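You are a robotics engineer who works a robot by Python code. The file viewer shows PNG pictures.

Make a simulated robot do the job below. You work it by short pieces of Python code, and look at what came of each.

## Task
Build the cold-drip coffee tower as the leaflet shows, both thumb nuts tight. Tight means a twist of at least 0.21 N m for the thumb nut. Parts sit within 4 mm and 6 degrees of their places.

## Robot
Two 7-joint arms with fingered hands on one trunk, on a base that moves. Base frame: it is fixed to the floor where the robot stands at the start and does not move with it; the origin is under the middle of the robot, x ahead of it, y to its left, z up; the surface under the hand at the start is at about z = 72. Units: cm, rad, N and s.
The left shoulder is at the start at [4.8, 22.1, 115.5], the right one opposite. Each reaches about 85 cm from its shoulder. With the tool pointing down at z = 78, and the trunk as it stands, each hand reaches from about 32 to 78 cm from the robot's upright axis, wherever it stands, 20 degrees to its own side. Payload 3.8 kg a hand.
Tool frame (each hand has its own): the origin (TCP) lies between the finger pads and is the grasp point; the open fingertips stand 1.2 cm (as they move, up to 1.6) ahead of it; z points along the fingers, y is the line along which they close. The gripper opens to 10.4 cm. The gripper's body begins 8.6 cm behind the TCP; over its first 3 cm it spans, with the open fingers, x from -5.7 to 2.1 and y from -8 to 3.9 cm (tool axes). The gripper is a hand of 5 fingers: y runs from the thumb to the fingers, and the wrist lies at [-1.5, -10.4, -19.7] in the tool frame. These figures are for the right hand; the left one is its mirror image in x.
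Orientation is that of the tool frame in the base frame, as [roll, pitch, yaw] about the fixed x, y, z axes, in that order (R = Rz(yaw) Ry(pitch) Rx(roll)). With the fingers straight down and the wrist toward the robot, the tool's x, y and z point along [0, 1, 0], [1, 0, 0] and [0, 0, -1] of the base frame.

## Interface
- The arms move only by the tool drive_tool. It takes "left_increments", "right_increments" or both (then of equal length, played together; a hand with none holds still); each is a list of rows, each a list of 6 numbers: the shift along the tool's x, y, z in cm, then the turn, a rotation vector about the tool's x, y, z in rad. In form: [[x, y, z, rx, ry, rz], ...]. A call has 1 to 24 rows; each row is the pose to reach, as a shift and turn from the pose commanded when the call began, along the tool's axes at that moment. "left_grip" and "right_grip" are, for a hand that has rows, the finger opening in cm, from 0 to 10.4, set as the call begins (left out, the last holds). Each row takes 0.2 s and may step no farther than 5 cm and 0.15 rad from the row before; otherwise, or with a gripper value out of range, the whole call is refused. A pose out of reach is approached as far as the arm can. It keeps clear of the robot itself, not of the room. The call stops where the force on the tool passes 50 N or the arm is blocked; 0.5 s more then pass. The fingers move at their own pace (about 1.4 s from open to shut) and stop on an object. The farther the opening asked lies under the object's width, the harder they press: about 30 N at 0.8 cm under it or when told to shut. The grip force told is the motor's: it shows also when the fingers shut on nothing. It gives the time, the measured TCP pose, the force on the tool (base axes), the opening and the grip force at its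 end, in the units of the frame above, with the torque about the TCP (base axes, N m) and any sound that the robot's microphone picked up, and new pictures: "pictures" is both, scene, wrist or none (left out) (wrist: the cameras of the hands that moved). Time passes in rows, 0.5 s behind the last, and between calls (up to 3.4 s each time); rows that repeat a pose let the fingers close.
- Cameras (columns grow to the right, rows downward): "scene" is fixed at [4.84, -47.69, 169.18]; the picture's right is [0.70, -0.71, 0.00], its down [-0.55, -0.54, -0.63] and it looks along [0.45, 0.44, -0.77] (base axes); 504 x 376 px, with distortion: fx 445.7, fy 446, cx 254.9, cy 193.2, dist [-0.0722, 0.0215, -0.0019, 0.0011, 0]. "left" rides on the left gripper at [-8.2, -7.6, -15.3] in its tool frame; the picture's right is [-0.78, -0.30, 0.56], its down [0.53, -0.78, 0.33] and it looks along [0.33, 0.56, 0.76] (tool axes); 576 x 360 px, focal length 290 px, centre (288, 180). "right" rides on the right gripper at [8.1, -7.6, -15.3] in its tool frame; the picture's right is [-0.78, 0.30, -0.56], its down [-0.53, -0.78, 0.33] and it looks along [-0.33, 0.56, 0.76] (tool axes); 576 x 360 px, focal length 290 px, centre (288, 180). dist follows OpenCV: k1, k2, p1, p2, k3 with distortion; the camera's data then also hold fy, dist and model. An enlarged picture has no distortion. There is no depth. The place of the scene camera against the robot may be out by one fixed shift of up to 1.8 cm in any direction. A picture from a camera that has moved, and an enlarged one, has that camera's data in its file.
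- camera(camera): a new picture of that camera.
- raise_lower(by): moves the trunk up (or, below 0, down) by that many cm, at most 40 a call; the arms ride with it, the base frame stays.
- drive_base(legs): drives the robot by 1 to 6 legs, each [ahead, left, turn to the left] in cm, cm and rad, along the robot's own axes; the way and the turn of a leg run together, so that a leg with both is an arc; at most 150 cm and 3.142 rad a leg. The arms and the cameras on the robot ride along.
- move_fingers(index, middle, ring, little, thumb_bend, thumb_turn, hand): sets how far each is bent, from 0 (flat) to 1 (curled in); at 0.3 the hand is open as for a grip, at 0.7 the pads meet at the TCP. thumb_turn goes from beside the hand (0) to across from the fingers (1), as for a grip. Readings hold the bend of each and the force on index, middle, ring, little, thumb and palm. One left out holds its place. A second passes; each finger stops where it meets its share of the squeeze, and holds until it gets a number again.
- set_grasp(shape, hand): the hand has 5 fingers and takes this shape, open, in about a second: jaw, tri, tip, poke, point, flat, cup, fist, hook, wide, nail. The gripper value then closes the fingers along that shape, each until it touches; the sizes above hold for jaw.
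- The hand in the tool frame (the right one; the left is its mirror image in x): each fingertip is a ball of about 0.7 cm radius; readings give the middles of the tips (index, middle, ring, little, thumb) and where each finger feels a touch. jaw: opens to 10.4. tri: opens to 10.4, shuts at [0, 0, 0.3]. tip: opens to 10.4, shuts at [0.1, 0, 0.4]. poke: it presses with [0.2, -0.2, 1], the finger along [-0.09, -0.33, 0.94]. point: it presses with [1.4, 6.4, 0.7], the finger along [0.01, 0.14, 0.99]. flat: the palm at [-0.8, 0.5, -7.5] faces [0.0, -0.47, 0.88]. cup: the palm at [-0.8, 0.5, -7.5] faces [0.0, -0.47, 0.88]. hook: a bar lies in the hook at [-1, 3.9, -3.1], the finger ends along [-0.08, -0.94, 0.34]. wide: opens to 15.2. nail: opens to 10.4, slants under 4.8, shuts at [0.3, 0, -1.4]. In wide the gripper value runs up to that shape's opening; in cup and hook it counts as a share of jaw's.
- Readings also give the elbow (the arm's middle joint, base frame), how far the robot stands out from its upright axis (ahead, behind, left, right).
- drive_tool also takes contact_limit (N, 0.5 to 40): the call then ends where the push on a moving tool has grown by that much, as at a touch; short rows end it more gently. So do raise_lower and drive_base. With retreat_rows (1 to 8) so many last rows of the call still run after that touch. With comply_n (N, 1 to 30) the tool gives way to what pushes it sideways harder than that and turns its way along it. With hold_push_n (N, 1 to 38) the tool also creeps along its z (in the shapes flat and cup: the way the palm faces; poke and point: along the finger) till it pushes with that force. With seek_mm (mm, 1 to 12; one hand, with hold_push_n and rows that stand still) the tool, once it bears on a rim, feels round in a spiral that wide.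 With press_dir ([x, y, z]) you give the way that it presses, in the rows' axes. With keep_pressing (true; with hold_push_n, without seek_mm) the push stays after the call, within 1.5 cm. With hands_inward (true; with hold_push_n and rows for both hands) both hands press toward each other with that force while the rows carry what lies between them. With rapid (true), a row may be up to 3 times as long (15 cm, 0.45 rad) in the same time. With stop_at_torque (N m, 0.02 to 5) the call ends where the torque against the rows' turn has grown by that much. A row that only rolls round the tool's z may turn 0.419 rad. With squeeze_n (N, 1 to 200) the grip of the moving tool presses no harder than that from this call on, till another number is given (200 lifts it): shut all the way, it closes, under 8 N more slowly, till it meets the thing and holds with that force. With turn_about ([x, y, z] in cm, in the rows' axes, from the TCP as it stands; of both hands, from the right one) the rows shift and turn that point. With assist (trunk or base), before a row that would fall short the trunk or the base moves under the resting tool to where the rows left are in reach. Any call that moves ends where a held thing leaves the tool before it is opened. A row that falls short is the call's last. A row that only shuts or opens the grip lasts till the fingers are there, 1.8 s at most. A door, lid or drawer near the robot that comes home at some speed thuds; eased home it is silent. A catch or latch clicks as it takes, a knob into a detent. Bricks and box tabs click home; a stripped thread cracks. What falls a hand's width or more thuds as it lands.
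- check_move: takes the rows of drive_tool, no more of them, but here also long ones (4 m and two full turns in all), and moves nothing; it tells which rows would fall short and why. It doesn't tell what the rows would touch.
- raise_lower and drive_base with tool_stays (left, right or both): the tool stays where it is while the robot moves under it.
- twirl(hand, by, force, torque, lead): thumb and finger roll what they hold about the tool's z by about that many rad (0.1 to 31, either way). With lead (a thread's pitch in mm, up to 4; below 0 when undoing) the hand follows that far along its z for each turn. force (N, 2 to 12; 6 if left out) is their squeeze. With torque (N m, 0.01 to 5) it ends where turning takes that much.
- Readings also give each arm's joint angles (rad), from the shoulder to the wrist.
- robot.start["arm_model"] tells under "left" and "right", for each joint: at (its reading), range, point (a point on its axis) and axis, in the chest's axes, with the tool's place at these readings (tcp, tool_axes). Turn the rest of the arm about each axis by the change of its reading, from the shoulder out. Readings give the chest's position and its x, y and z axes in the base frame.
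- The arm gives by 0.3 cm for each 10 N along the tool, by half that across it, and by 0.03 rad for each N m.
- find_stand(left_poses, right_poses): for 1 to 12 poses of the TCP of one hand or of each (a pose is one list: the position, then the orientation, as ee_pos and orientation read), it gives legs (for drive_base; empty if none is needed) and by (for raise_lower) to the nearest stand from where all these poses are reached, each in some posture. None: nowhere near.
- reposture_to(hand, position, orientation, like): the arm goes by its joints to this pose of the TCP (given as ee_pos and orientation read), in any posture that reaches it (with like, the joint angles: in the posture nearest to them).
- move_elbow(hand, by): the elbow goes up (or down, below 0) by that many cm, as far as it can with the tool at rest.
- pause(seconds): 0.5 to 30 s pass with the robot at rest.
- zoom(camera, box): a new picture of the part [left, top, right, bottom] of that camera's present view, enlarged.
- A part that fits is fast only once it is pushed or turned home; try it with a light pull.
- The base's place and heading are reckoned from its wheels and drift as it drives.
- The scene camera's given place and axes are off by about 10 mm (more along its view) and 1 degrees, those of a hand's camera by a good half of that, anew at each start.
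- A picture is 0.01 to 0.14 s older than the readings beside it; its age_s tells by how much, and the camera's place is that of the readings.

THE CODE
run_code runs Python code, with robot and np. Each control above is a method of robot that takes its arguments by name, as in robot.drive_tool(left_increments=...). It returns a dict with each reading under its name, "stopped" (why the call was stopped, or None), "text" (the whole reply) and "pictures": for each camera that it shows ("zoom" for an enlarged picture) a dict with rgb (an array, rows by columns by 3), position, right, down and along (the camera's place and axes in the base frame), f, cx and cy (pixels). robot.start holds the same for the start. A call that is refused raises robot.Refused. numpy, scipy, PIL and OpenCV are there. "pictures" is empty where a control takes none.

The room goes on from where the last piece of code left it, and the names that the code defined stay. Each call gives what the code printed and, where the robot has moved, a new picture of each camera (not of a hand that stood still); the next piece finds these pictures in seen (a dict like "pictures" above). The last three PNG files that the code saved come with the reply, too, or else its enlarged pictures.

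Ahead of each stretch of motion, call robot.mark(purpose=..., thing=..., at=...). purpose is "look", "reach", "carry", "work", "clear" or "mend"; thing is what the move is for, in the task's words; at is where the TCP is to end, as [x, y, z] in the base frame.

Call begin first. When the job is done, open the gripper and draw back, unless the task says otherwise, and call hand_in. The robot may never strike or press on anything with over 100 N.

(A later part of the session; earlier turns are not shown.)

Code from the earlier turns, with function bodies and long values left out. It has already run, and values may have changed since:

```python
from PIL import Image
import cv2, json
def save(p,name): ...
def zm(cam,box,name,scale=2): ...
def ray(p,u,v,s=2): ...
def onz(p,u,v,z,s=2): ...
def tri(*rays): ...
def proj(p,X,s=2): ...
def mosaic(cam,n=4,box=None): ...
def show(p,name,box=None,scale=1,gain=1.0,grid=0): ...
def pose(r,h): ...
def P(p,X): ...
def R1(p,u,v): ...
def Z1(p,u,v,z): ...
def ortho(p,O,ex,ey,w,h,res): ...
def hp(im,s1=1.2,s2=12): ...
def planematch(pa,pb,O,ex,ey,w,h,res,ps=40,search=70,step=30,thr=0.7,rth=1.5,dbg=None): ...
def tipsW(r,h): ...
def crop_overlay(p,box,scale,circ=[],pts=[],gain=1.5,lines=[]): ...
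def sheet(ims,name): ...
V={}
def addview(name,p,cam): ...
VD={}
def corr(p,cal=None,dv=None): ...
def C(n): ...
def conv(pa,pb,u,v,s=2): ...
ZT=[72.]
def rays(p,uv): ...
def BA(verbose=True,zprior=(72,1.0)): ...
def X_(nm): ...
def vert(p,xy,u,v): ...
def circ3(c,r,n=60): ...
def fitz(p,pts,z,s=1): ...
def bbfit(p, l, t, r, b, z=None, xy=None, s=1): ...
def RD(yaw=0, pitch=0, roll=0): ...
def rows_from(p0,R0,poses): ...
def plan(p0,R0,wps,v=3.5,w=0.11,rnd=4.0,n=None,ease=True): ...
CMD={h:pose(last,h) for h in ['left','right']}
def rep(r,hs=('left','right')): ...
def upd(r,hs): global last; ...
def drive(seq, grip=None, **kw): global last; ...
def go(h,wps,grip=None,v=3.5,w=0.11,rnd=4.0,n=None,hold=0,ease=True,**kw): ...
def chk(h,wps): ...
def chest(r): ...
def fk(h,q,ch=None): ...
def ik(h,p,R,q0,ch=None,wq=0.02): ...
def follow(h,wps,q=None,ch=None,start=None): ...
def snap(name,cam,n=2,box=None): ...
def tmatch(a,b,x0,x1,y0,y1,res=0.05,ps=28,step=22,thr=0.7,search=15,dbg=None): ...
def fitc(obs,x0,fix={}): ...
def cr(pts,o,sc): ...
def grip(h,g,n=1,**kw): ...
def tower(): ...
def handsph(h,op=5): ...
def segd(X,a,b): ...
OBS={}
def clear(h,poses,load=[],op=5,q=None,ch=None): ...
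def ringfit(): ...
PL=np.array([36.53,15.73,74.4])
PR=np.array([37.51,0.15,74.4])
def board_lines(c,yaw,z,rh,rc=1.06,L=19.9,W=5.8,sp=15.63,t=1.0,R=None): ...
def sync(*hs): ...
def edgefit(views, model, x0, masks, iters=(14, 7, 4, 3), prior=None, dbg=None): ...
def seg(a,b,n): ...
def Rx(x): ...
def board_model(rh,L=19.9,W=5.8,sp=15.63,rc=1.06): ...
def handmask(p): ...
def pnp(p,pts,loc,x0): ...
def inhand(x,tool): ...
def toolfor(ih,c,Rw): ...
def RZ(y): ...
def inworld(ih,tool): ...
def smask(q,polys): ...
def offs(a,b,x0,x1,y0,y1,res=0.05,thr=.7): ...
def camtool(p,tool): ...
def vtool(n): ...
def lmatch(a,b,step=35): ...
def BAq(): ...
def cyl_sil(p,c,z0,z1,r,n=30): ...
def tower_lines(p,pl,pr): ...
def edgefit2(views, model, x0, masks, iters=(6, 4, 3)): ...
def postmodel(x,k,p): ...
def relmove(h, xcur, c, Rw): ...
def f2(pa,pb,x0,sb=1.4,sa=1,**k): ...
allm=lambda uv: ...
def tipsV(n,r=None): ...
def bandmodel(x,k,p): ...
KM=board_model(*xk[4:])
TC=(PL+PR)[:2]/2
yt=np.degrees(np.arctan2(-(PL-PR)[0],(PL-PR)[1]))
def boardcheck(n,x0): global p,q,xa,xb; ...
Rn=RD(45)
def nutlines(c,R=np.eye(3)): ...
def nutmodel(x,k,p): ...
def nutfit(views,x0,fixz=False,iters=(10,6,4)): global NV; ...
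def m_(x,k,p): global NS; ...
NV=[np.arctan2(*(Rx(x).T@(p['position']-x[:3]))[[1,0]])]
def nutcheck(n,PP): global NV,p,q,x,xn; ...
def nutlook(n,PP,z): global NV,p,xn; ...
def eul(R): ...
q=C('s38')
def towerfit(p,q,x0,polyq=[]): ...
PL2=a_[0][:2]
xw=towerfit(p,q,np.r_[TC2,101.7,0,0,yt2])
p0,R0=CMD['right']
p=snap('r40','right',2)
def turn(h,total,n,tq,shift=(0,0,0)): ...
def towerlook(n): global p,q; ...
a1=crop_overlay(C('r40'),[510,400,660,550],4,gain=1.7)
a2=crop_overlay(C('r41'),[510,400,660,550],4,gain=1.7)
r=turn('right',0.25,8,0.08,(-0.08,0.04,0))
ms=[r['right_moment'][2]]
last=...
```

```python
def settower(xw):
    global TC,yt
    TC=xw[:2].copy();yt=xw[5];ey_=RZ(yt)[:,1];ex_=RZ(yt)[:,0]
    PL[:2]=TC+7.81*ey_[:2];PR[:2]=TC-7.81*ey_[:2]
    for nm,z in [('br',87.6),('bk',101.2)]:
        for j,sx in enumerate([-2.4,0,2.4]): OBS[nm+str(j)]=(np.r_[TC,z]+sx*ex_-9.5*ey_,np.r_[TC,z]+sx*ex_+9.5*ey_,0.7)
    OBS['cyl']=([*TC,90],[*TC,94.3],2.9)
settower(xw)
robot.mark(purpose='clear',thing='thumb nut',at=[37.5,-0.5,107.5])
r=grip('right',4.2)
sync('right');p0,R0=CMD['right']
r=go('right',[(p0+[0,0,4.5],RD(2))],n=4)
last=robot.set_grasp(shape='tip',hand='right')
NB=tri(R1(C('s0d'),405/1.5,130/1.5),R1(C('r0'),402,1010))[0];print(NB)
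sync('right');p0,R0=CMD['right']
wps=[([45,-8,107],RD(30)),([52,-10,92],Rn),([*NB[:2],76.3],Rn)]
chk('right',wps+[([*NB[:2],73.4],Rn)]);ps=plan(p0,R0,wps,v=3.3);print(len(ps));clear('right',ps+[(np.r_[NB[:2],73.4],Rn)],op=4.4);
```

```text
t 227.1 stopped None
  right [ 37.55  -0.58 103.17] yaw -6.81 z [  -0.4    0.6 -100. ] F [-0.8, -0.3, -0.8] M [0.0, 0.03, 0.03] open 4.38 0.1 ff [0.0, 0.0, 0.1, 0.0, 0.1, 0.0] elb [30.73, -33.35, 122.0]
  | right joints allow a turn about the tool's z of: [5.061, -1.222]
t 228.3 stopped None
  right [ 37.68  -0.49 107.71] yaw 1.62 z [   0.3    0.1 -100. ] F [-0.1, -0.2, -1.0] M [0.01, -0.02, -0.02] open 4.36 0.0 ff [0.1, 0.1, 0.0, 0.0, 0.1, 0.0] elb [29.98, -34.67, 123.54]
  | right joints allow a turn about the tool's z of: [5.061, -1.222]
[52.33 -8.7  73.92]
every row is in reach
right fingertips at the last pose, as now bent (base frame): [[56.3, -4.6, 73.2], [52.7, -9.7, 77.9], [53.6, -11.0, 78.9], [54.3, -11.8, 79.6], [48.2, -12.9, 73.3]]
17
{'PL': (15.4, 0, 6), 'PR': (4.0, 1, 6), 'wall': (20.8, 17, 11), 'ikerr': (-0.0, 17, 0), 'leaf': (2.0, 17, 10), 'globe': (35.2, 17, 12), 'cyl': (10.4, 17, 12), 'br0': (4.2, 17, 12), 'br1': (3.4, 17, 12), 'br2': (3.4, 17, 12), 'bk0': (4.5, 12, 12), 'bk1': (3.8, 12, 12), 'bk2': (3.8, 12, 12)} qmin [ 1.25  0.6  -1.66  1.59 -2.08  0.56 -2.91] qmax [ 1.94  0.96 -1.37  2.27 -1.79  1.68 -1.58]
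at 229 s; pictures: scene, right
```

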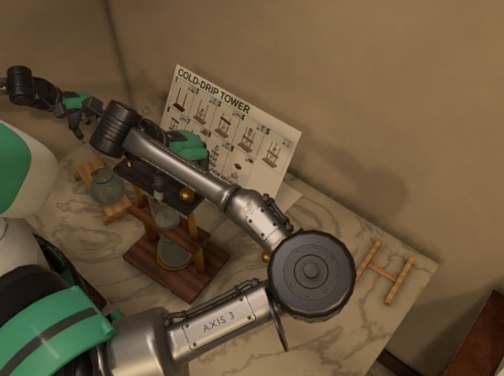

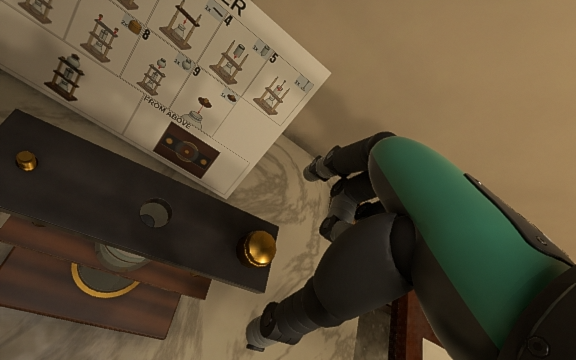

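```python
robot.mark(purpose='reach',thing='second thumb nut',at=[float(NB[0]),float(NB[1]),73.4])
r=drive({'right':ps},{'right':4.4});print(r['right_joint angles'])
p=snap('r43','right',3);tmatch('s0','r43',25,75,-30,8);tmatch('r1','r43',25,75,-30,8);BAq();p=C('r43')
NS=[1.245,1.91,1.36,1.5,1.385]
NB=np.r_[NB[:2],ZT[0]]
def nuttable(p,N0):
    global NV
    best=None
    for a0 in (0,10,20):
        NV=[np.arctan2(*(p['position']-N0)[[1,0]])-np.radians(a0)]
        m=lambda x,k,p:nutmodel(np.array([x[0],x[1],ZT[0],0,0,x[2]]),k,p)
        x=edgefit2([p],m,[*N0[:2],a0],[None],iters=(7,4,3));print(x)
    return np.array([x[0],x[1],ZT[0],0,0,x[2]])
xB=nuttable(p,NB)
Image.fromarray(crop_overlay(p,[640,520,1060,920],2,[(x,.6) for x in tipsV('r43')],lines=nutmodel(xB,0,p),gain=1.7)).save('a.png');print(vtool('r43')[0])
```

```text
t 233.8 stopped None
  right [52.28 -9.01 76.44] yaw 45.39 z [  -0.3   -0.1 -100. ] F [0.0, -0.1, 0.2] M [0.0, 0.01, -0.03] open 4.45 0.0 ff [0.0, 0.1, 0.0, 0.1, 0.0, 0.0] elb [25.39, -40.58, 107.64]
  | right joints allow a turn about the tool's z of: [3.316, 0.0]
[1.304, 0.787, -1.646, 1.66, -2.04, 0.62, -2.902]
s0 r43 35
r1 r43 34
scene [ 1.76 -1.23  2.19] [0.42 0.31 0.1 ] sd [0.09 0.06 0.09] [0.03 0.04 0.04]
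left [-0.66 -0.35 -1.4 ] [-0.03  0.1   0.1 ] sd [0.06 0.06 0.08] [0.06 0.06 0.06]
right [-0.41 -0.27 -0.6 ] [ 0.43  0.5  -0.63] sd [0.05 0.05 0.07] [0.05 0.05 0.05]
table 72.17 0.08
[('s7r36', 0.008), ('r9r36', 0.007), ('s7r38', 0.008), ('r9r38', 0.006), ('s7r39', 0.008), ('r38r39', 0.004)]
n [113] med [0.34] sd [0.01 0.01 1.08]
[52.29 -8.72  4.57]
n [105] med [0.33] sd [0.01 0.01 1.15]
[52.29 -8.72  5.4 ]
n [106] med [0.69] sd [0.01 0.01 1.77]
[52.3  -8.72 17.35]
[52.23 -9.09 76.55]
at 234 s; pictures: scene, right, a.png
```

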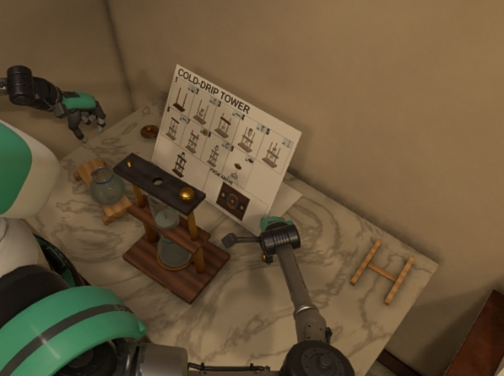

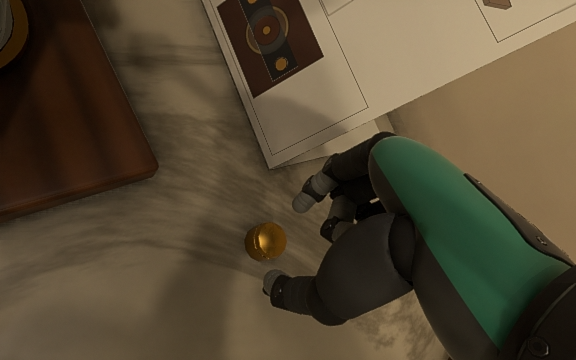

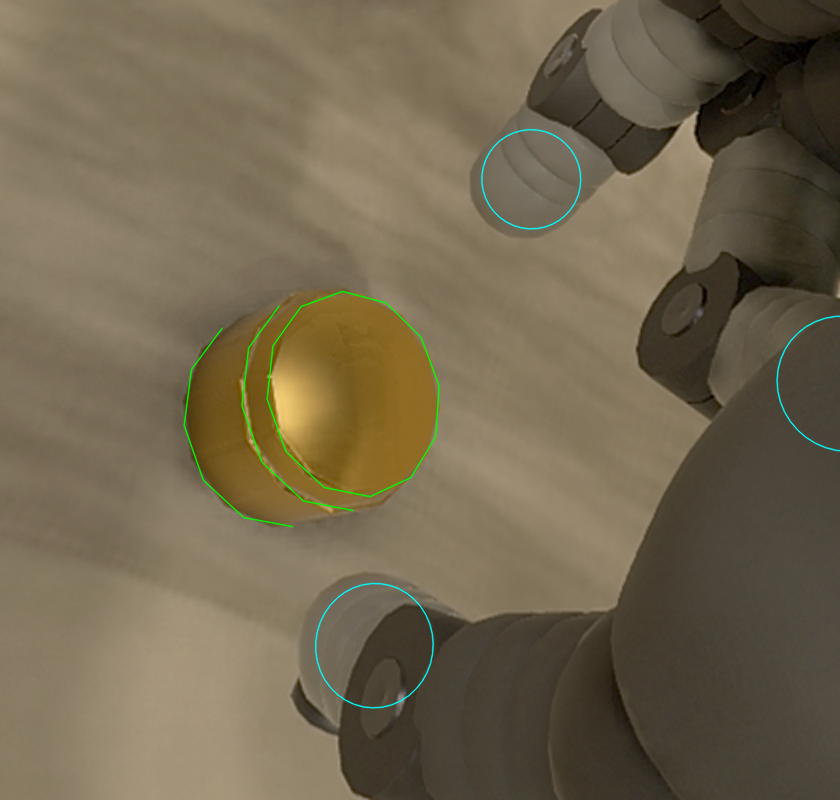

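```python
NB=np.array([52.29,-8.72,ZT[0]])
CMD['right']=vtool('r43')
pn=NB+[0,0,1.5]-0.08*Rn[:,0]
r=go('right',[(pn+[0,0,1.5],Rn),(pn,Rn)],n=5,rnd=.7)
p=snap('r44','right',3);tmatch('r43','r44',25,75,-30,8);tmatch('s0','r44',25,75,-30,8);BAq();p=C('r44');tv=vtool('r44');d=tv[1].T@(NB-tv[0]);print('nut in tool',d)
if abs(d[0]-0.08)<0.2 and abs(d[1])<0.3 and abs(d[2]-1.5)<0.2:
    sync('right');r=grip('right',1.5,squeeze_n=10);print(r['right_fingertips'],r.get('right_touch'))
    snap('r45','right',6,[225,205,321,275]);V['r45']['same']='r44';VD['r45']=VD['r44'];p=C('r45')
    NV=[np.arctan2(*(p['position']-NB)[[1,0]])]
    x=edgefit2([p],lambda x,k,p:nutmodel(np.array([x[0],x[1],ZT[0],0,0,x[2]]),k,p),[*NB[:2],3],[None],iters=(12,7,4));print(x)
    x45=np.array([x[0],x[1],ZT[0],0,0,x[2]]);IHN=inhand(x45,vtool('r45'));print(IHN[0])
    Image.fromarray(crop_overlay(p,[0,0,576,420],1.4,lines=nutmodel(x45,0,p),gain=1.7)).save('a.png')
```

```text
t 235.2 stopped None
  right [52.43 -8.48 73.28] yaw 44.76 z [  -0.     0.5 -100. ] F [0.8, -0.3, 0.2] M [0.01, -0.04, -0.01] open 4.45 0.0 ff [0.0, 0.0, 0.0, 0.0, 0.0, 0.0] elb [26.0, -39.65, 105.94]
  | right joints allow a turn about the tool's z of: [2.967, 0.0]
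r43 r44 74
s0 r44 30
scene [ 1.76 -1.22  2.18] [0.42 0.31 0.1 ] sd [0.09 0.06 0.09] [0.03 0.04 0.04]
left [-0.66 -0.35 -1.41] [-0.03  0.1   0.1 ] sd [0.06 0.06 0.08] [0.06 0.06 0.06]
right [-0.39 -0.27 -0.61] [ 0.41  0.49 -0.64] sd [0.05 0.05 0.07] [0.05 0.05 0.05]
table 72.17 0.08
[('s7r36', 0.008), ('r9r36', 0.007), ('s7r38', 0.008), ('r9r38', 0.006), ('s7r39', 0.008), ('r38r39', 0.004)]
nut in tool [-0.1  -0.24  1.36]
t 236.5 stopped None
  right [52.42 -8.52 73.25] yaw 44.76 z [  -0.     0.5 -100. ] F [-0.6, 0.4, 0.2] M [0.02, -0.01, -0.01] open 2.53 10.1 ff [7.7, 0.0, 0.1, 0.0, 7.9, 0.0] elb [25.77, -39.39, 106.1]
  | right joints allow a turn about the tool's z of: [2.967, 0.0]
[[0.03, 1.79, 0.37], [-0.87, -0.43, -5.31], [-2.47, -0.66, -6.08], [-3.62, -0.78, -6.72], [0.1, -1.93, 0.2]] [[-0.04, 1.41, 0.42], None, None, None, [0.07, -1.28, 0.2]]
n [103] med [0.71] sd [0.   0.   0.73]
[52.44 -8.58  3.48]
[-0.08 -0.01  1.33]
at 237 s; pictures: scene, right, a.png
```

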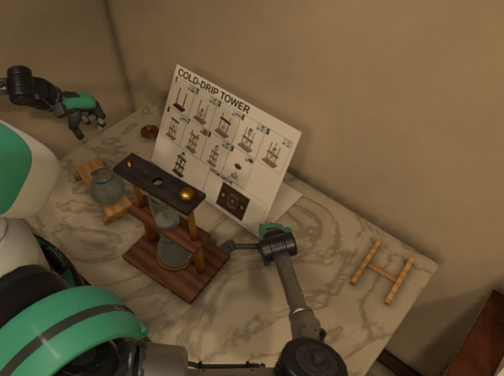

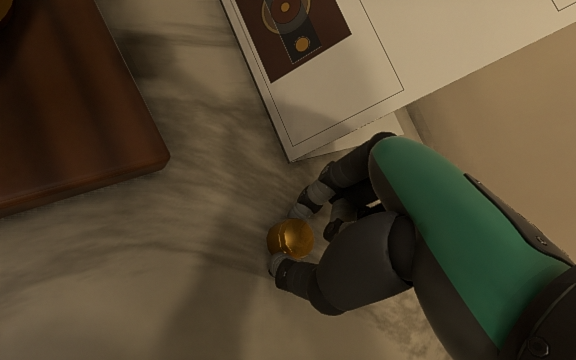

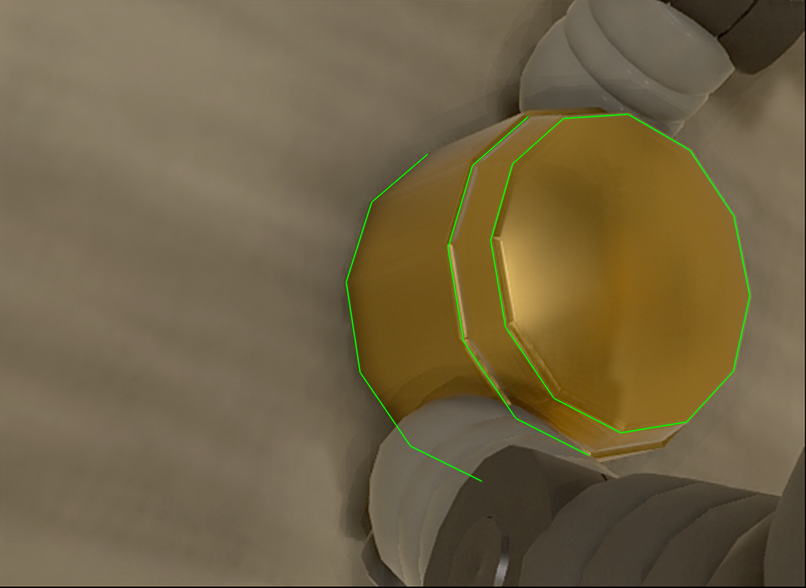

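```python
PL[:2]=PL2;ST=102.9
Rs=RD(28)
pl_=np.r_[PL[:2],ST+2.0]-Rs@IHN[0]
CMD['right']=vtool('r45');p0,R0=CMD['right']
wps=[(p0+[-0.3,-0.7,5],R0),([51,-9.5,98],R0),([44,4,107.5],RD(35)),(pl_+[0.5,-0.5,1.0],Rs),(pl_,Rs)]
chk('right',wps+[(pl_-[0,0,3.3],Rs),(pl_-[0,0,3.3],RD(-20))]);ps=plan(p0,R0,wps,v=3.3);print(len(ps));clear('right',ps,op=2.8,load=[[0,0,.3,1.5]]);
```

```text
every row is in reach
right fingertips at the last pose, as now bent (base frame): [[36.6, 14.4, 102.5], [34.3, 14.3, 108.2], [33.5, 12.9, 109.0], [33.0, 11.9, 109.6], [33.2, 15.8, 102.7]]
20
{'PL': (1.5, 19, 14), 'PR': (4.6, 0, 12), 'wall': (21.4, 0, 11), 'ikerr': (-0.0, 19, 0), 'leaf': (3.4, 0, 10), 'globe': (24.6, 19, 7), 'cyl': (9.0, 16, 14), 'br0': (4.6, 0, 12), 'br1': (3.9, 0, 12), 'br2': (3.9, 0, 12), 'bk0': (3.0, 19, 14), 'bk1': (2.5, 19, 14), 'bk2': (3.2, 19, 14)} qmin [ 1.27  0.15 -1.65  1.62 -2.08  0.59 -2.89] qmax [ 1.93  0.93 -1.4   2.02 -1.76  1.49 -1.76]
at 237 s; pictures: scene
```

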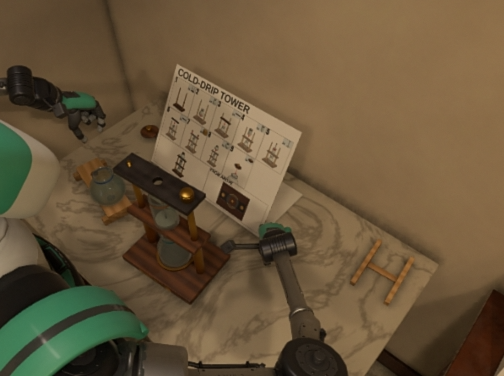

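```python
robot.mark(purpose='carry',thing='second thumb nut',at=[float(pl_[0]),float(pl_[1]),float(pl_[2]-2.7)])
r=drive({'right':ps});print(r['right_joint angles'],r['chest position'])
p=snap('r46','right',3);snap('r46b','right',6,[225,205,321,275]);V['r46b']['same']='r46'
lmatch('s7','r46');tmatch('s0','r46',25,70,10,60);lmatch('r9','r46');tmatch('l13','r46',25,70,10,60);BAq();p=C('r46b')
x=inworld(IHN,vtool('r46'));print(x)
xn=nutfit([p],x,iters=(8,5,4));print(xn)
q=snap('s46','scene',6,[95,140,179,203])
sheet([crop_overlay(p,[0,0,p['rgb'].shape[1],p['rgb'].shape[0]],1.3,lines=nutmodel(x,0,p)+[circ3([*PL[:2],ST],.3)],gain=1.7),crop_overlay(q,[100,0,400,376],1.5,lines=[circ3([*PL[:2],ST],.3)]+nutlines(x[:3]),gain=1.7)],'a.png')
```

```text
t 241.0 stopped None
  right [ 35.17  15.15 106.23] yaw 28.37 z [  -0.4    0.2 -100. ] F [-0.7, -0.5, -0.8] M [0.02, 0.03, -0.02] open 2.52 10.1 ff [8.1, 0.1, 0.0, 0.0, 8.1, 0.0] elb [33.06, -23.48, 123.62]
  | right joints allow a turn about the tool's z of: [1.745, -0.873]
[1.953, 0.145, -1.45, 1.972, -1.904, 1.473, -1.77] [0.69, 0.05, 116.45]
s7 r46 leaf 98
s0 r46 180
r9 r46 leaf 95
l13 r46 115
scene [ 1.76 -1.22  2.17] [0.42 0.31 0.1 ] sd [0.09 0.06 0.09] [0.03 0.04 0.04]
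left [-0.66 -0.35 -1.41] [-0.02  0.1   0.1 ] sd [0.06 0.05 0.08] [0.06 0.06 0.06]
right [-0.39 -0.26 -0.61] [ 0.42  0.49 -0.65] sd [0.05 0.04 0.07] [0.05 0.05 0.05]
table 72.17 0.08
[('s7r38', 0.008), ('r9r38', 0.006), ('s7r39', 0.008), ('r38r39', 0.004), ('s7r46', 0.008), ('r9r46', 0.004)]
[ 35.11  14.96 105.01   0.11   0.2  -12.95]
n [103] med [0.44] sd [0.02 0.01 0.02 0.22 0.2  0.57]
[ 34.91  15.01 105.17   0.54   3.86 -14.02]
at 241 s; pictures: scene, right, a.png
```

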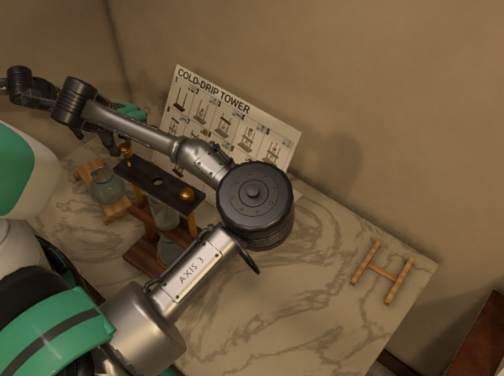

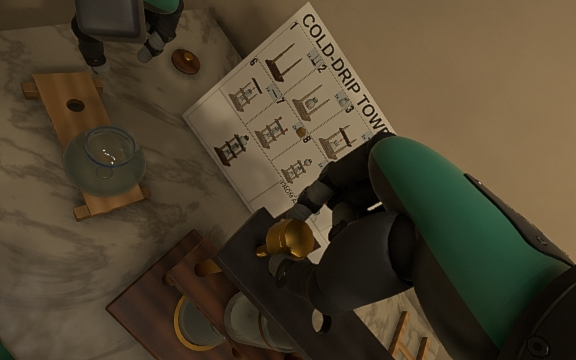

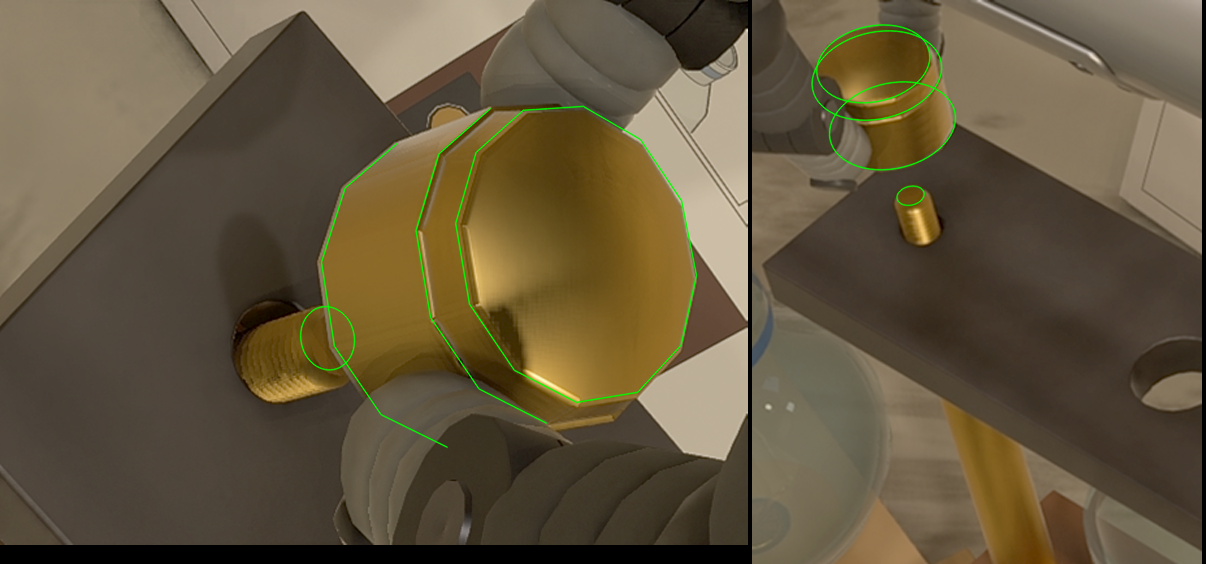

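```python
sync('right');p0,R0=CMD['right'];z0=p0.copy();d=np.r_[PL[:2]-x[:2],0]
r=drive({'right':[(p0+d-[0,0,z],R0) for z in [.4,1.0,1.5,1.8,2.0,2.2,2.4,2.6,2.8,3.0,3.2]]},contact_limit=3)
print(pose(r,'right')[0]-z0)
q=snap('s47','scene',6,[95,140,179,203]);p=snap('r47','right',6,[225,205,321,275])
sheet([crop_overlay(p,[0,0,p['rgb'].shape[1],p['rgb'].shape[0]],1.1,gain=1.7),crop_overlay(q,[130,50,330,220],3,lines=nutlines([*PL[:2],102.25]),gain=1.7)],'a.png')
```

```text
t 243.7 stopped stopped in row 11 (right hand): the force on the tool changed by as much as was asked; the commanded pose now lies on the row's line, as far along as the tool got
  right [ 35.09  15.02 103.51] yaw 28.37 z [  -0.4    0.2 -100. ] F [0.5, -0.3, -0.5] M [0.0, -0.03, 0.0] open 2.52 10.3 ff [8.7, 0.1, 0.1, 0.0, 8.1, 0.0] elb [33.21, -23.74, 122.75]
  | right joints allow a turn about the tool's z of: [1.745, -0.873]
  | stopped in row 11 (right hand): the force on the tool changed by as much as was asked; the commanded pose now lies on the row's line, as far along as the tool got
[-0.08 -0.13 -2.72]
at 244 s; pictures: scene, right, a.png
```

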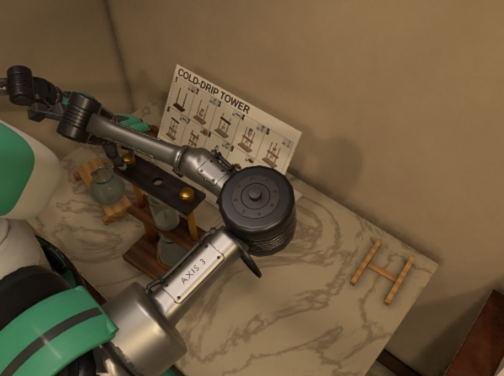

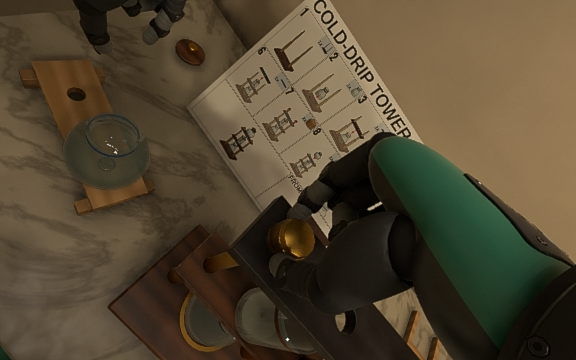

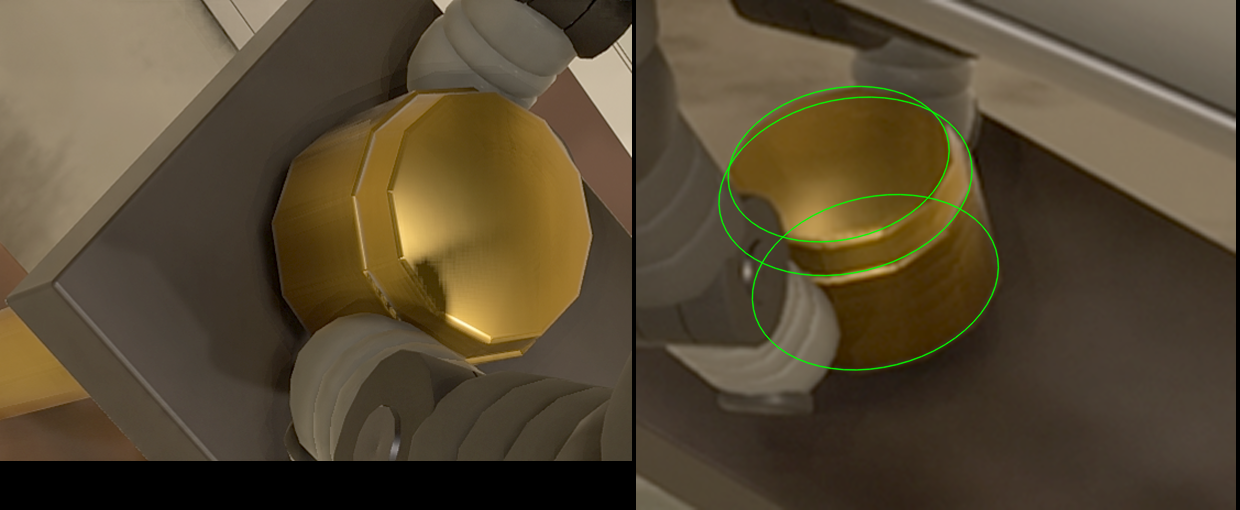

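```python
robot.mark(purpose='work',thing='second thumb nut',at=[35.05,14.95,103.1])
z0=pose(last,'right')[0]
r=robot.twirl(hand='right',by=19,force=6,lead=1.25);upd(r,['right']);print(r['right_fingertips'],pose(r,'right')[0]-z0)
def nutL(n,z):
    q=snap('s'+n,'scene',6,[95,140,179,203]);p=snap('r'+n,'right',6,[225,205,321,275])
    sheet([crop_overlay(p,[0,0,p['rgb'].shape[1],p['rgb'].shape[0]],1.1,gain=1.7),crop_overlay(q,[130,50,330,220],3,lines=nutlines([*PL[:2],z]),gain=1.7)],'a.png')
nutL('48',101.7)
```

```text
t 297.2 stopped None
  right [ 35.02  14.99 103.17] yaw 28.14 z [  -0.1   -0.1 -100. ] F [0.4, -0.2, 0.1] M [-0.01, -0.01, -0.02] open 3.13 0.2 ff [0.0, 0.1, 0.1, 0.0, 0.1, 0.1] elb [33.32, -23.6, 122.71]
  | fingers rolled: 18.972
  | strokes: 27
[[0.79, 2.09, 0.38], [-0.81, -0.34, -5.08], [-2.5, -0.63, -5.92], [-3.58, -0.7, -6.59], [-0.69, -2.17, 0.26]] [-0.07 -0.03 -0.34]
at 297 s; pictures: scene, right, a.png
```

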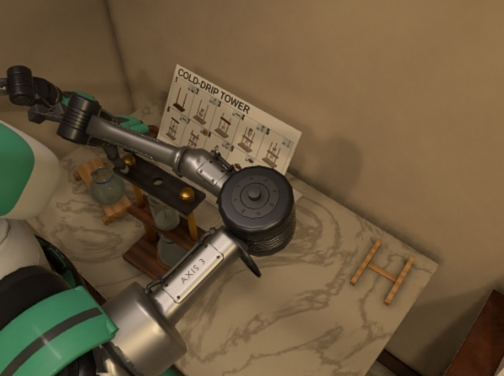

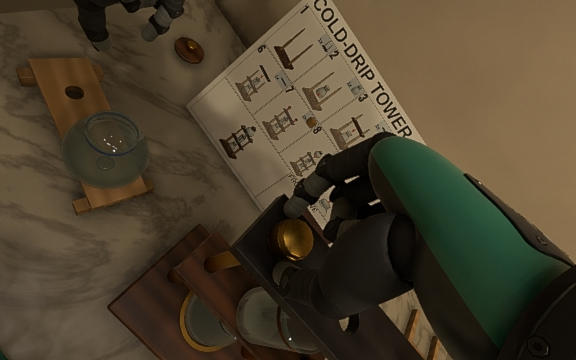

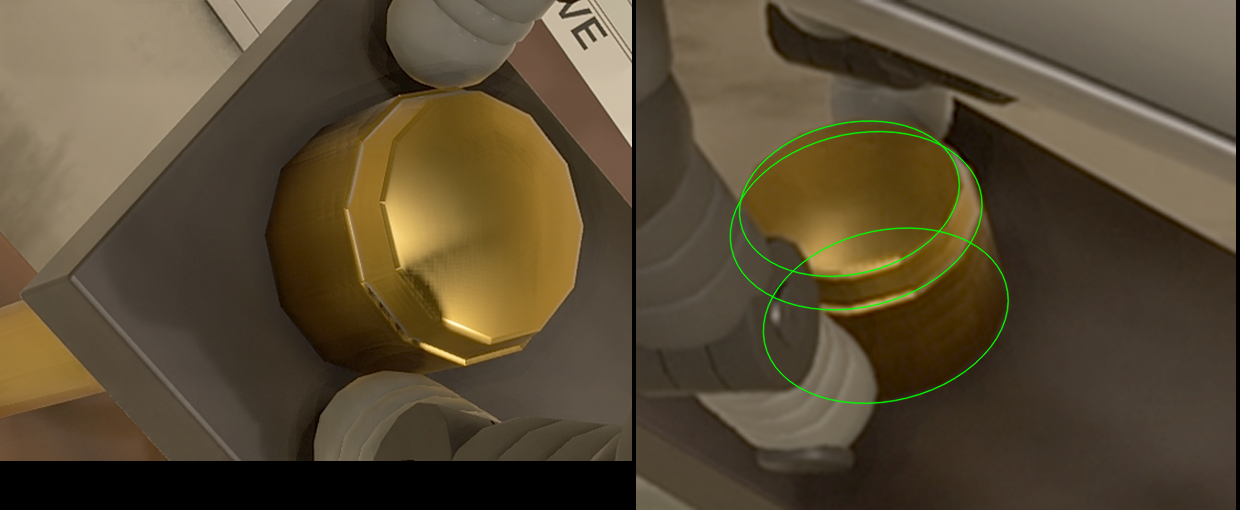

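```python
r=robot.twirl(hand='right',by=6,force=6,lead=1.25);upd(r,['right']);print(r['right_fingertips'],pose(r,'right')[0]-z0)
nutL('49',101.7)
```

```text
t 340.9 stopped it turns too hard, or the strokes slip, at about 0.21 N m
  right [ 35.97  15.93 102.78] yaw -35.57 z [   1.4   -0.5 -100. ] F [0.5, 0.1, 0.1] M [0.04, -0.01, 0.02] open 3.83 0.1 ff [0.1, 0.0, 0.0, 0.0, 0.0, 0.1] elb [29.85, -11.29, 126.29]
  | fingers rolled: 2.915
  | strokes: 6
  | stopped: it turns too hard, or the strokes slip, at about 0.21 N m
[[0.03, 2.6, 0.5], [-0.9, -0.35, -4.77], [-2.44, -0.75, -5.43], [-3.7, -0.88, -6.19], [0.02, -2.65, 0.29]] [ 0.88  0.91 -0.73]
at 341 s; pictures: scene, right, a.png
```

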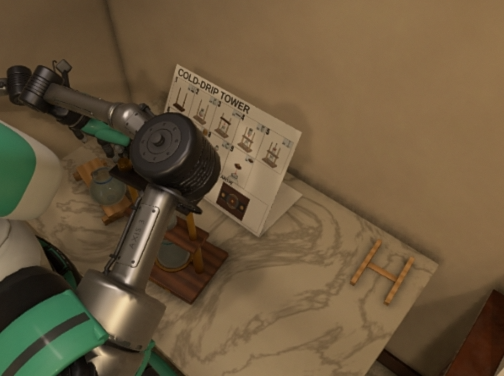

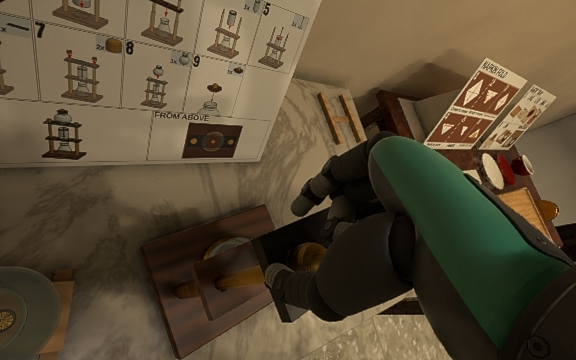

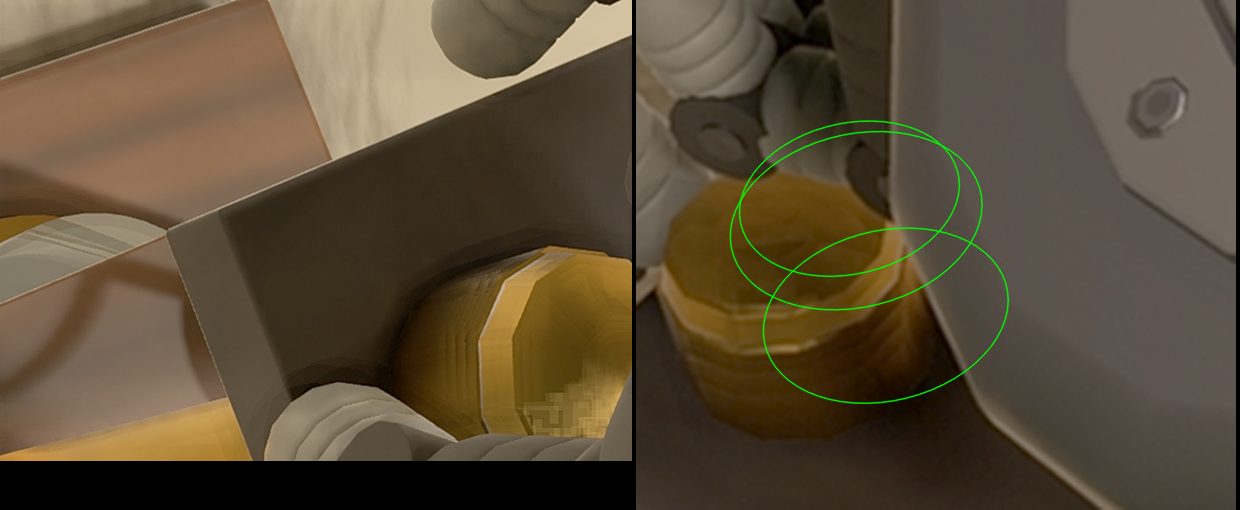

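```python
print(last['right_joint angles'],last['chest position'],tipsW(last,'right')[[0,4]],last['left_ee_pos'],last['left_wrist_force'])
q=C('s49');N0=Z1(q,130+(790-636)/3,50+245/3,103.55);print(N0)
sync('right');p0,R0=CMD['right'];Rs=RD(25)
wps=[(p0+[0,0,3.2],R0),(np.r_[N0[:2],107],Rs)]
ps=plan(p0,R0,wps,v=2.0,w=.12,rnd=1);print(len(ps))
chk('right',ps+[(np.r_[N0[:2],103.1],Rs),(np.r_[N0[:2],103.1],RD(-15))]);clear('right',ps,op=3.8);
```

```text
[2.1, -0.265, -1.634, 1.545, -1.639, 1.897, -0.794] [0.75, -0.02, 116.26] [[ 38.11  14.44 102.32]
 [ 33.83  17.49 102.45]] [38.19, 37.81, 93.95] [0.2, 0.1, 0.1]
[ 34.13  14.82 103.55]
13
every row is in reach
right fingertips at the last pose, as now bent (base frame): [[36.6, 14.2, 102.8], [33.5, 14.1, 108.0], [32.8, 12.6, 108.7], [32.4, 11.6, 109.4], [31.6, 15.5, 102.9]]
{'PL': (1.2, 0, 6), 'PR': (10.2, 0, 11), 'wall': (37.8, 0, 10), 'ikerr': (-0.0, 12, 0), 'leaf': (28.2, 0, 7), 'globe': (21.7, 0, 6), 'cyl': (6.8, 0, 8), 'br0': (14.1, 0, 6), 'br1': (14.0, 0, 6), 'br2': (14.2, 0, 7), 'bk0': (1.1, 0, 6), 'bk1': (0.7, 0, 6), 'bk2': (0.8, 0, 7)} qmin [ 2.08 -0.26 -1.62  1.53 -1.82  1.45 -1.67] qmax [ 2.15  0.14 -1.49  1.99 -1.62  1.93 -0.8 ]
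at 341 s; pictures: scene
```

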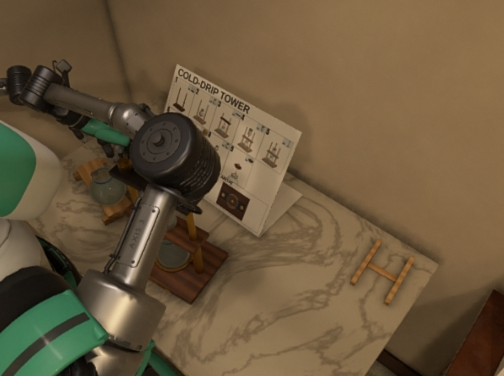

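```python
robot.mark(purpose='mend',thing='second thumb nut',at=[float(N0[0]),float(N0[1]),103.2])
r=drive({'right':ps});print(r['right_joint angles'])
last=robot.set_grasp(shape='tri',hand='right')
p=snap('r50','right',3);q=snap('s50','scene',5,[100,130,250,310])
lmatch('s7','r50');lmatch('r46','r50');tmatch('s0','r50',25,70,10,60);BAq();p=C('r50');q=C('s50')
Image.fromarray(crop_overlay(p,[200,450,1300,1080],1,gain=1.8)).save('a.png')
Image.fromarray(crop_overlay(q,[0,0,q['rgb'].shape[1],q['rgb'].shape[0]],1.1,lines=KM(xw),gain=1.7)).save('b.png')
```

```text
t 343.8 stopped None
  right [ 34.12  14.82 107.11] yaw 24.94 z [  -0.5    0.4 -100. ] F [0.1, 0.6, 0.0] M [0.03, 0.02, -0.02] open 3.83 0.1 ff [0.0, 0.1, 0.0, 0.0, 0.1, 0.0] elb [31.75, -23.3, 128.04]
  | right joints allow a turn about the tool's z of: [1.745, -1.047]
[2.126, 0.141, -1.522, 1.983, -1.782, 1.41, -1.663]
s7 r50 leaf 126
r46 r50 leaf 135
s0 r50 161
scene [ 1.75 -1.22  2.16] [0.42 0.32 0.1 ] sd [0.09 0.05 0.08] [0.02 0.04 0.04]
left [-0.66 -0.34 -1.4 ] [-0.02  0.11  0.09] sd [0.06 0.05 0.08] [0.06 0.06 0.06]
right [-0.39 -0.26 -0.6 ] [ 0.43  0.49 -0.64] sd [0.05 0.04 0.06] [0.05 0.04 0.05]
table 72.16 0.07
[('s7r39', 0.008), ('r38r39', 0.004), ('s7r46', 0.008), ('r9r46', 0.005), ('s7r50', 0.009), ('r46r50', 0.005)]
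at 345 s; pictures: scene, right, a.png, b.png
```

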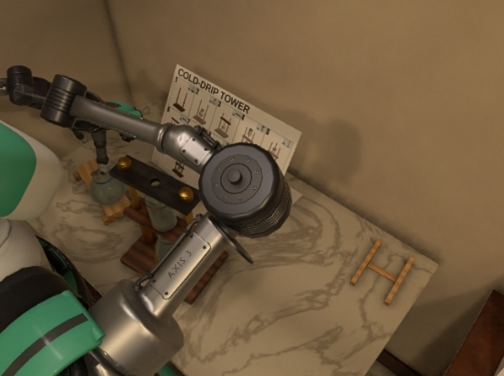

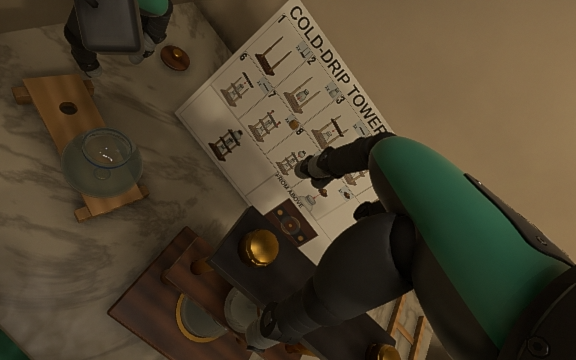

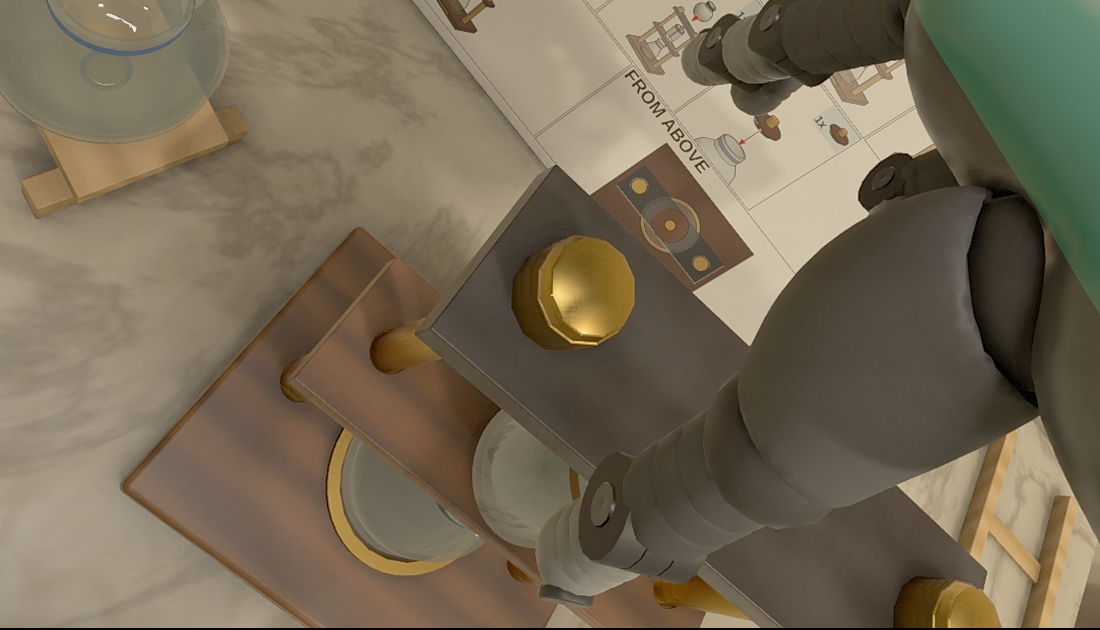

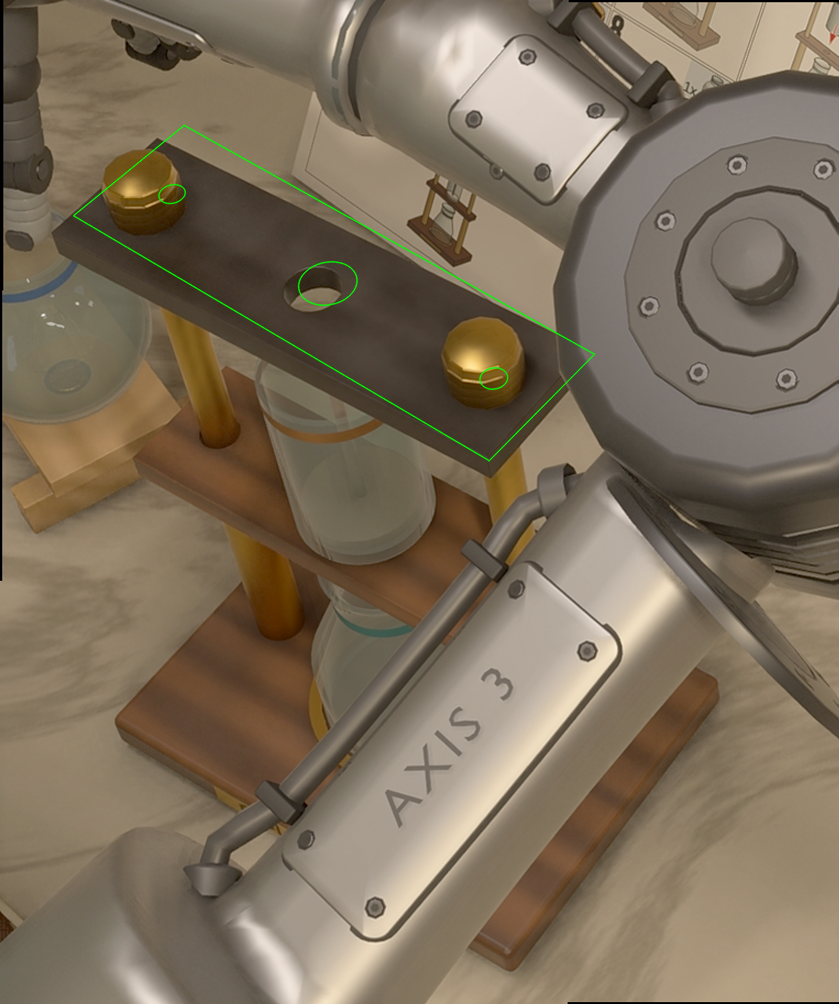

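```python
n_=tri(R1(p,200+593,450+287),R1(q,140/1.1,173/1.1));print(n_)
PL2=n_[0][:2];PRn=Z1(q,483/1.1,346/1.1,103.55)[:2];yt2=np.degrees(np.arctan2(-(PL2-PRn)[0],(PL2-PRn)[1]));print(PRn,yt2,np.linalg.norm(PL2-PRn))
xw=towerfit(p,q,np.r_[(PL2+PRn)/2,101.7,0,0,yt2]);print(xw);settower(xw);print(PL)
CMD['right']=vtool('r50')
pn=np.r_[PL2,103.3]-0.03*Rs[:,0]
r=go('right',[(pn+[0,0,2],Rs),(pn,Rs)],grip=4.2,n=8,rnd=1)
p=snap('r51','right',3);lmatch('s7','r51');lmatch('r50','r51');tmatch('r50','r51',25,70,10,60);BAq();p=C('r51');t=tipsV('r51');tv=vtool('r51');print('nut in tool',tv[1].T@(np.r_[PL2,101.7]-tv[0]),last['right_fingertips'])
Image.fromarray(crop_overlay(p,[700,520,1060,920],1.5,[(x,.6) for x in t],lines=nutlines([*PL2,101.7]),gain=1.7)).save('a.png')
```

```text
(array([ 34.12,  14.91, 103.63]), [0.0, 0.0])
[37.56 -0.3 ] 12.746795183150589 15.593458055073615
edgefit n [160, 297] med 0.69 sd [0.01 0.01 0.01 0.03]
[ 35.89   7.42 101.78   0.     0.    12.82]
[34.16 15.04 74.4 ]
t 347.0 stopped None
  right [ 34.11  14.95 103.16] yaw 24.82 z [   0.5   -0.1 -100. ] F [0.3, -1.1, 0.9] M [0.04, -0.02, -0.01] open 4.1 0.1 ff [0.1, 0.0, 0.0, 0.0, 0.1, 0.0] elb [32.19, -22.76, 126.58]
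  | right joints allow a turn about the tool's z of: [1.745, -1.047]
s7 r51 leaf 96
r50 r51 leaf 133
r50 r51 361
scene [ 1.75 -1.22  2.16] [0.42 0.31 0.09] sd [0.08 0.05 0.08] [0.02 0.04 0.04]
left [-0.66 -0.34 -1.4 ] [-0.02  0.1   0.09] sd [0.06 0.05 0.08] [0.06 0.06 0.06]
right [-0.38 -0.26 -0.6 ] [ 0.43  0.49 -0.64] sd [0.05 0.04 0.06] [0.05 0.04 0.05]
table 72.16 0.07
[('s7r46', 0.008), ('r9r46', 0.005), ('s7r50', 0.009), ('r46r50', 0.005), ('s7r51', 0.01), ('r50r51', 0.005)]
nut in tool [-0.01 -0.05  1.58] [[0.8, 2.85, 0.4], [-0.87, 2.73, 0.35], [-2.44, -0.75, -5.43], [-3.7, -0.88, -6.19], [0.06, -2.85, 0.32]]
at 347 s; pictures: scene, right, a.png
```

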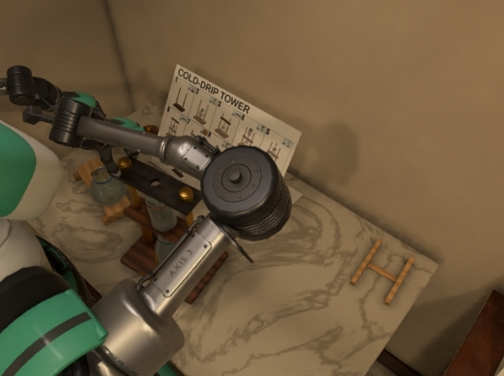

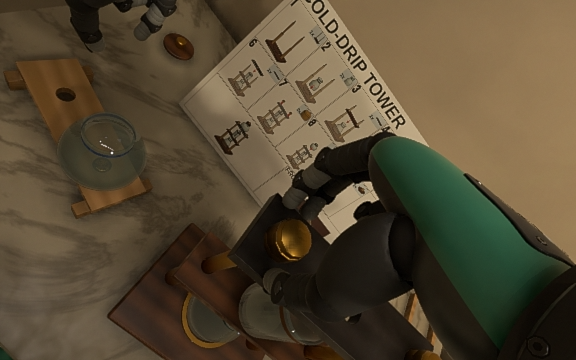

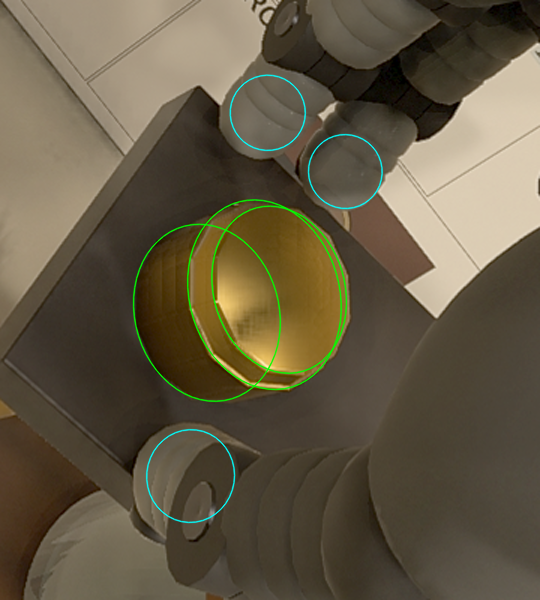

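```python
robot.mark(purpose='work',thing='second thumb nut',at=[34.1,14.9,103.15])
sync('right');p0,R0=CMD['right']
r=drive({'right':[(p0-0.1*R0[:,1],R0)]*7},{'right':0.5},squeeze_n=32)
print(r['right_fingertips'],r.get('right_touch'),r.get('right_mean force'))
snap('r52','right',2)
ff=r['right_finger forces']
if min(ff[0],ff[1])>5 and ff[4]>15:
    F=np.array(r['right_wrist_force']);sh=np.r_[np.clip(F[:2]*0.03,-.1,.1),0]
    r=turn('right',0.42,12,0.27,sh)
    towerlook('53')
```

```text
t 349.5 stopped None
  right [ 33.96  14.99 103.09] yaw 25.28 z [   0.7    0.2 -100. ] F [-1.8, 0.2, -0.2] M [0.03, -0.06, -0.02] open 1.88 30.1 ff [11.7, 13.8, 0.0, 0.0, 26.1, 0.0] elb [32.23, -22.87, 126.62]
  | right joints allow a turn about the tool's z of: [1.745, -1.047]
[[0.89, 1.7, 0.44], [-0.9, 1.71, 0.38], [-2.44, -0.5, -6.54], [-3.77, -0.5, -7.02], [-0.02, -1.73, 0.26]] [[0.71, 1.3, 0.37], [-0.62, 1.42, 0.55], None, None, [-0.01, -1.18, 0.24]] [-1.46, -0.64, 0.03]
t 354.0 stopped stopped in row 13 (right hand): the torque grew by the amount asked; the commanded pose is now the measured one
  right [ 33.95  14.99 103.08] yaw 2.42 z [   0.6   -0.7 -100. ] F [1.3, 1.3, 0.8] M [0.02, -0.08, 0.26] open 1.69 29.7 ff [21.6, 16.1, 0.1, 0.0, 28.1, 0.0] elb [31.32, -18.67, 127.64]
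  | right joints allow a turn about the tool's z of: [1.222, -1.396]
  | stopped in row 13 (right hand): the torque grew by the amount asked; the commanded pose is now the measured one
[[0.89, 1.7, 0.44], [-0.74, 1.72, 0.26], [-2.44, -0.5, -6.54], [-3.77, -0.5, -7.02], [-0.16, -1.67, 0.16]] [[0.63, 1.45, 0.37], [-0.61, 1.27, 0.51], None, None, [-0.14, -1.15, 0.24]]
at 354 s; pictures: scene, right, a.png
```

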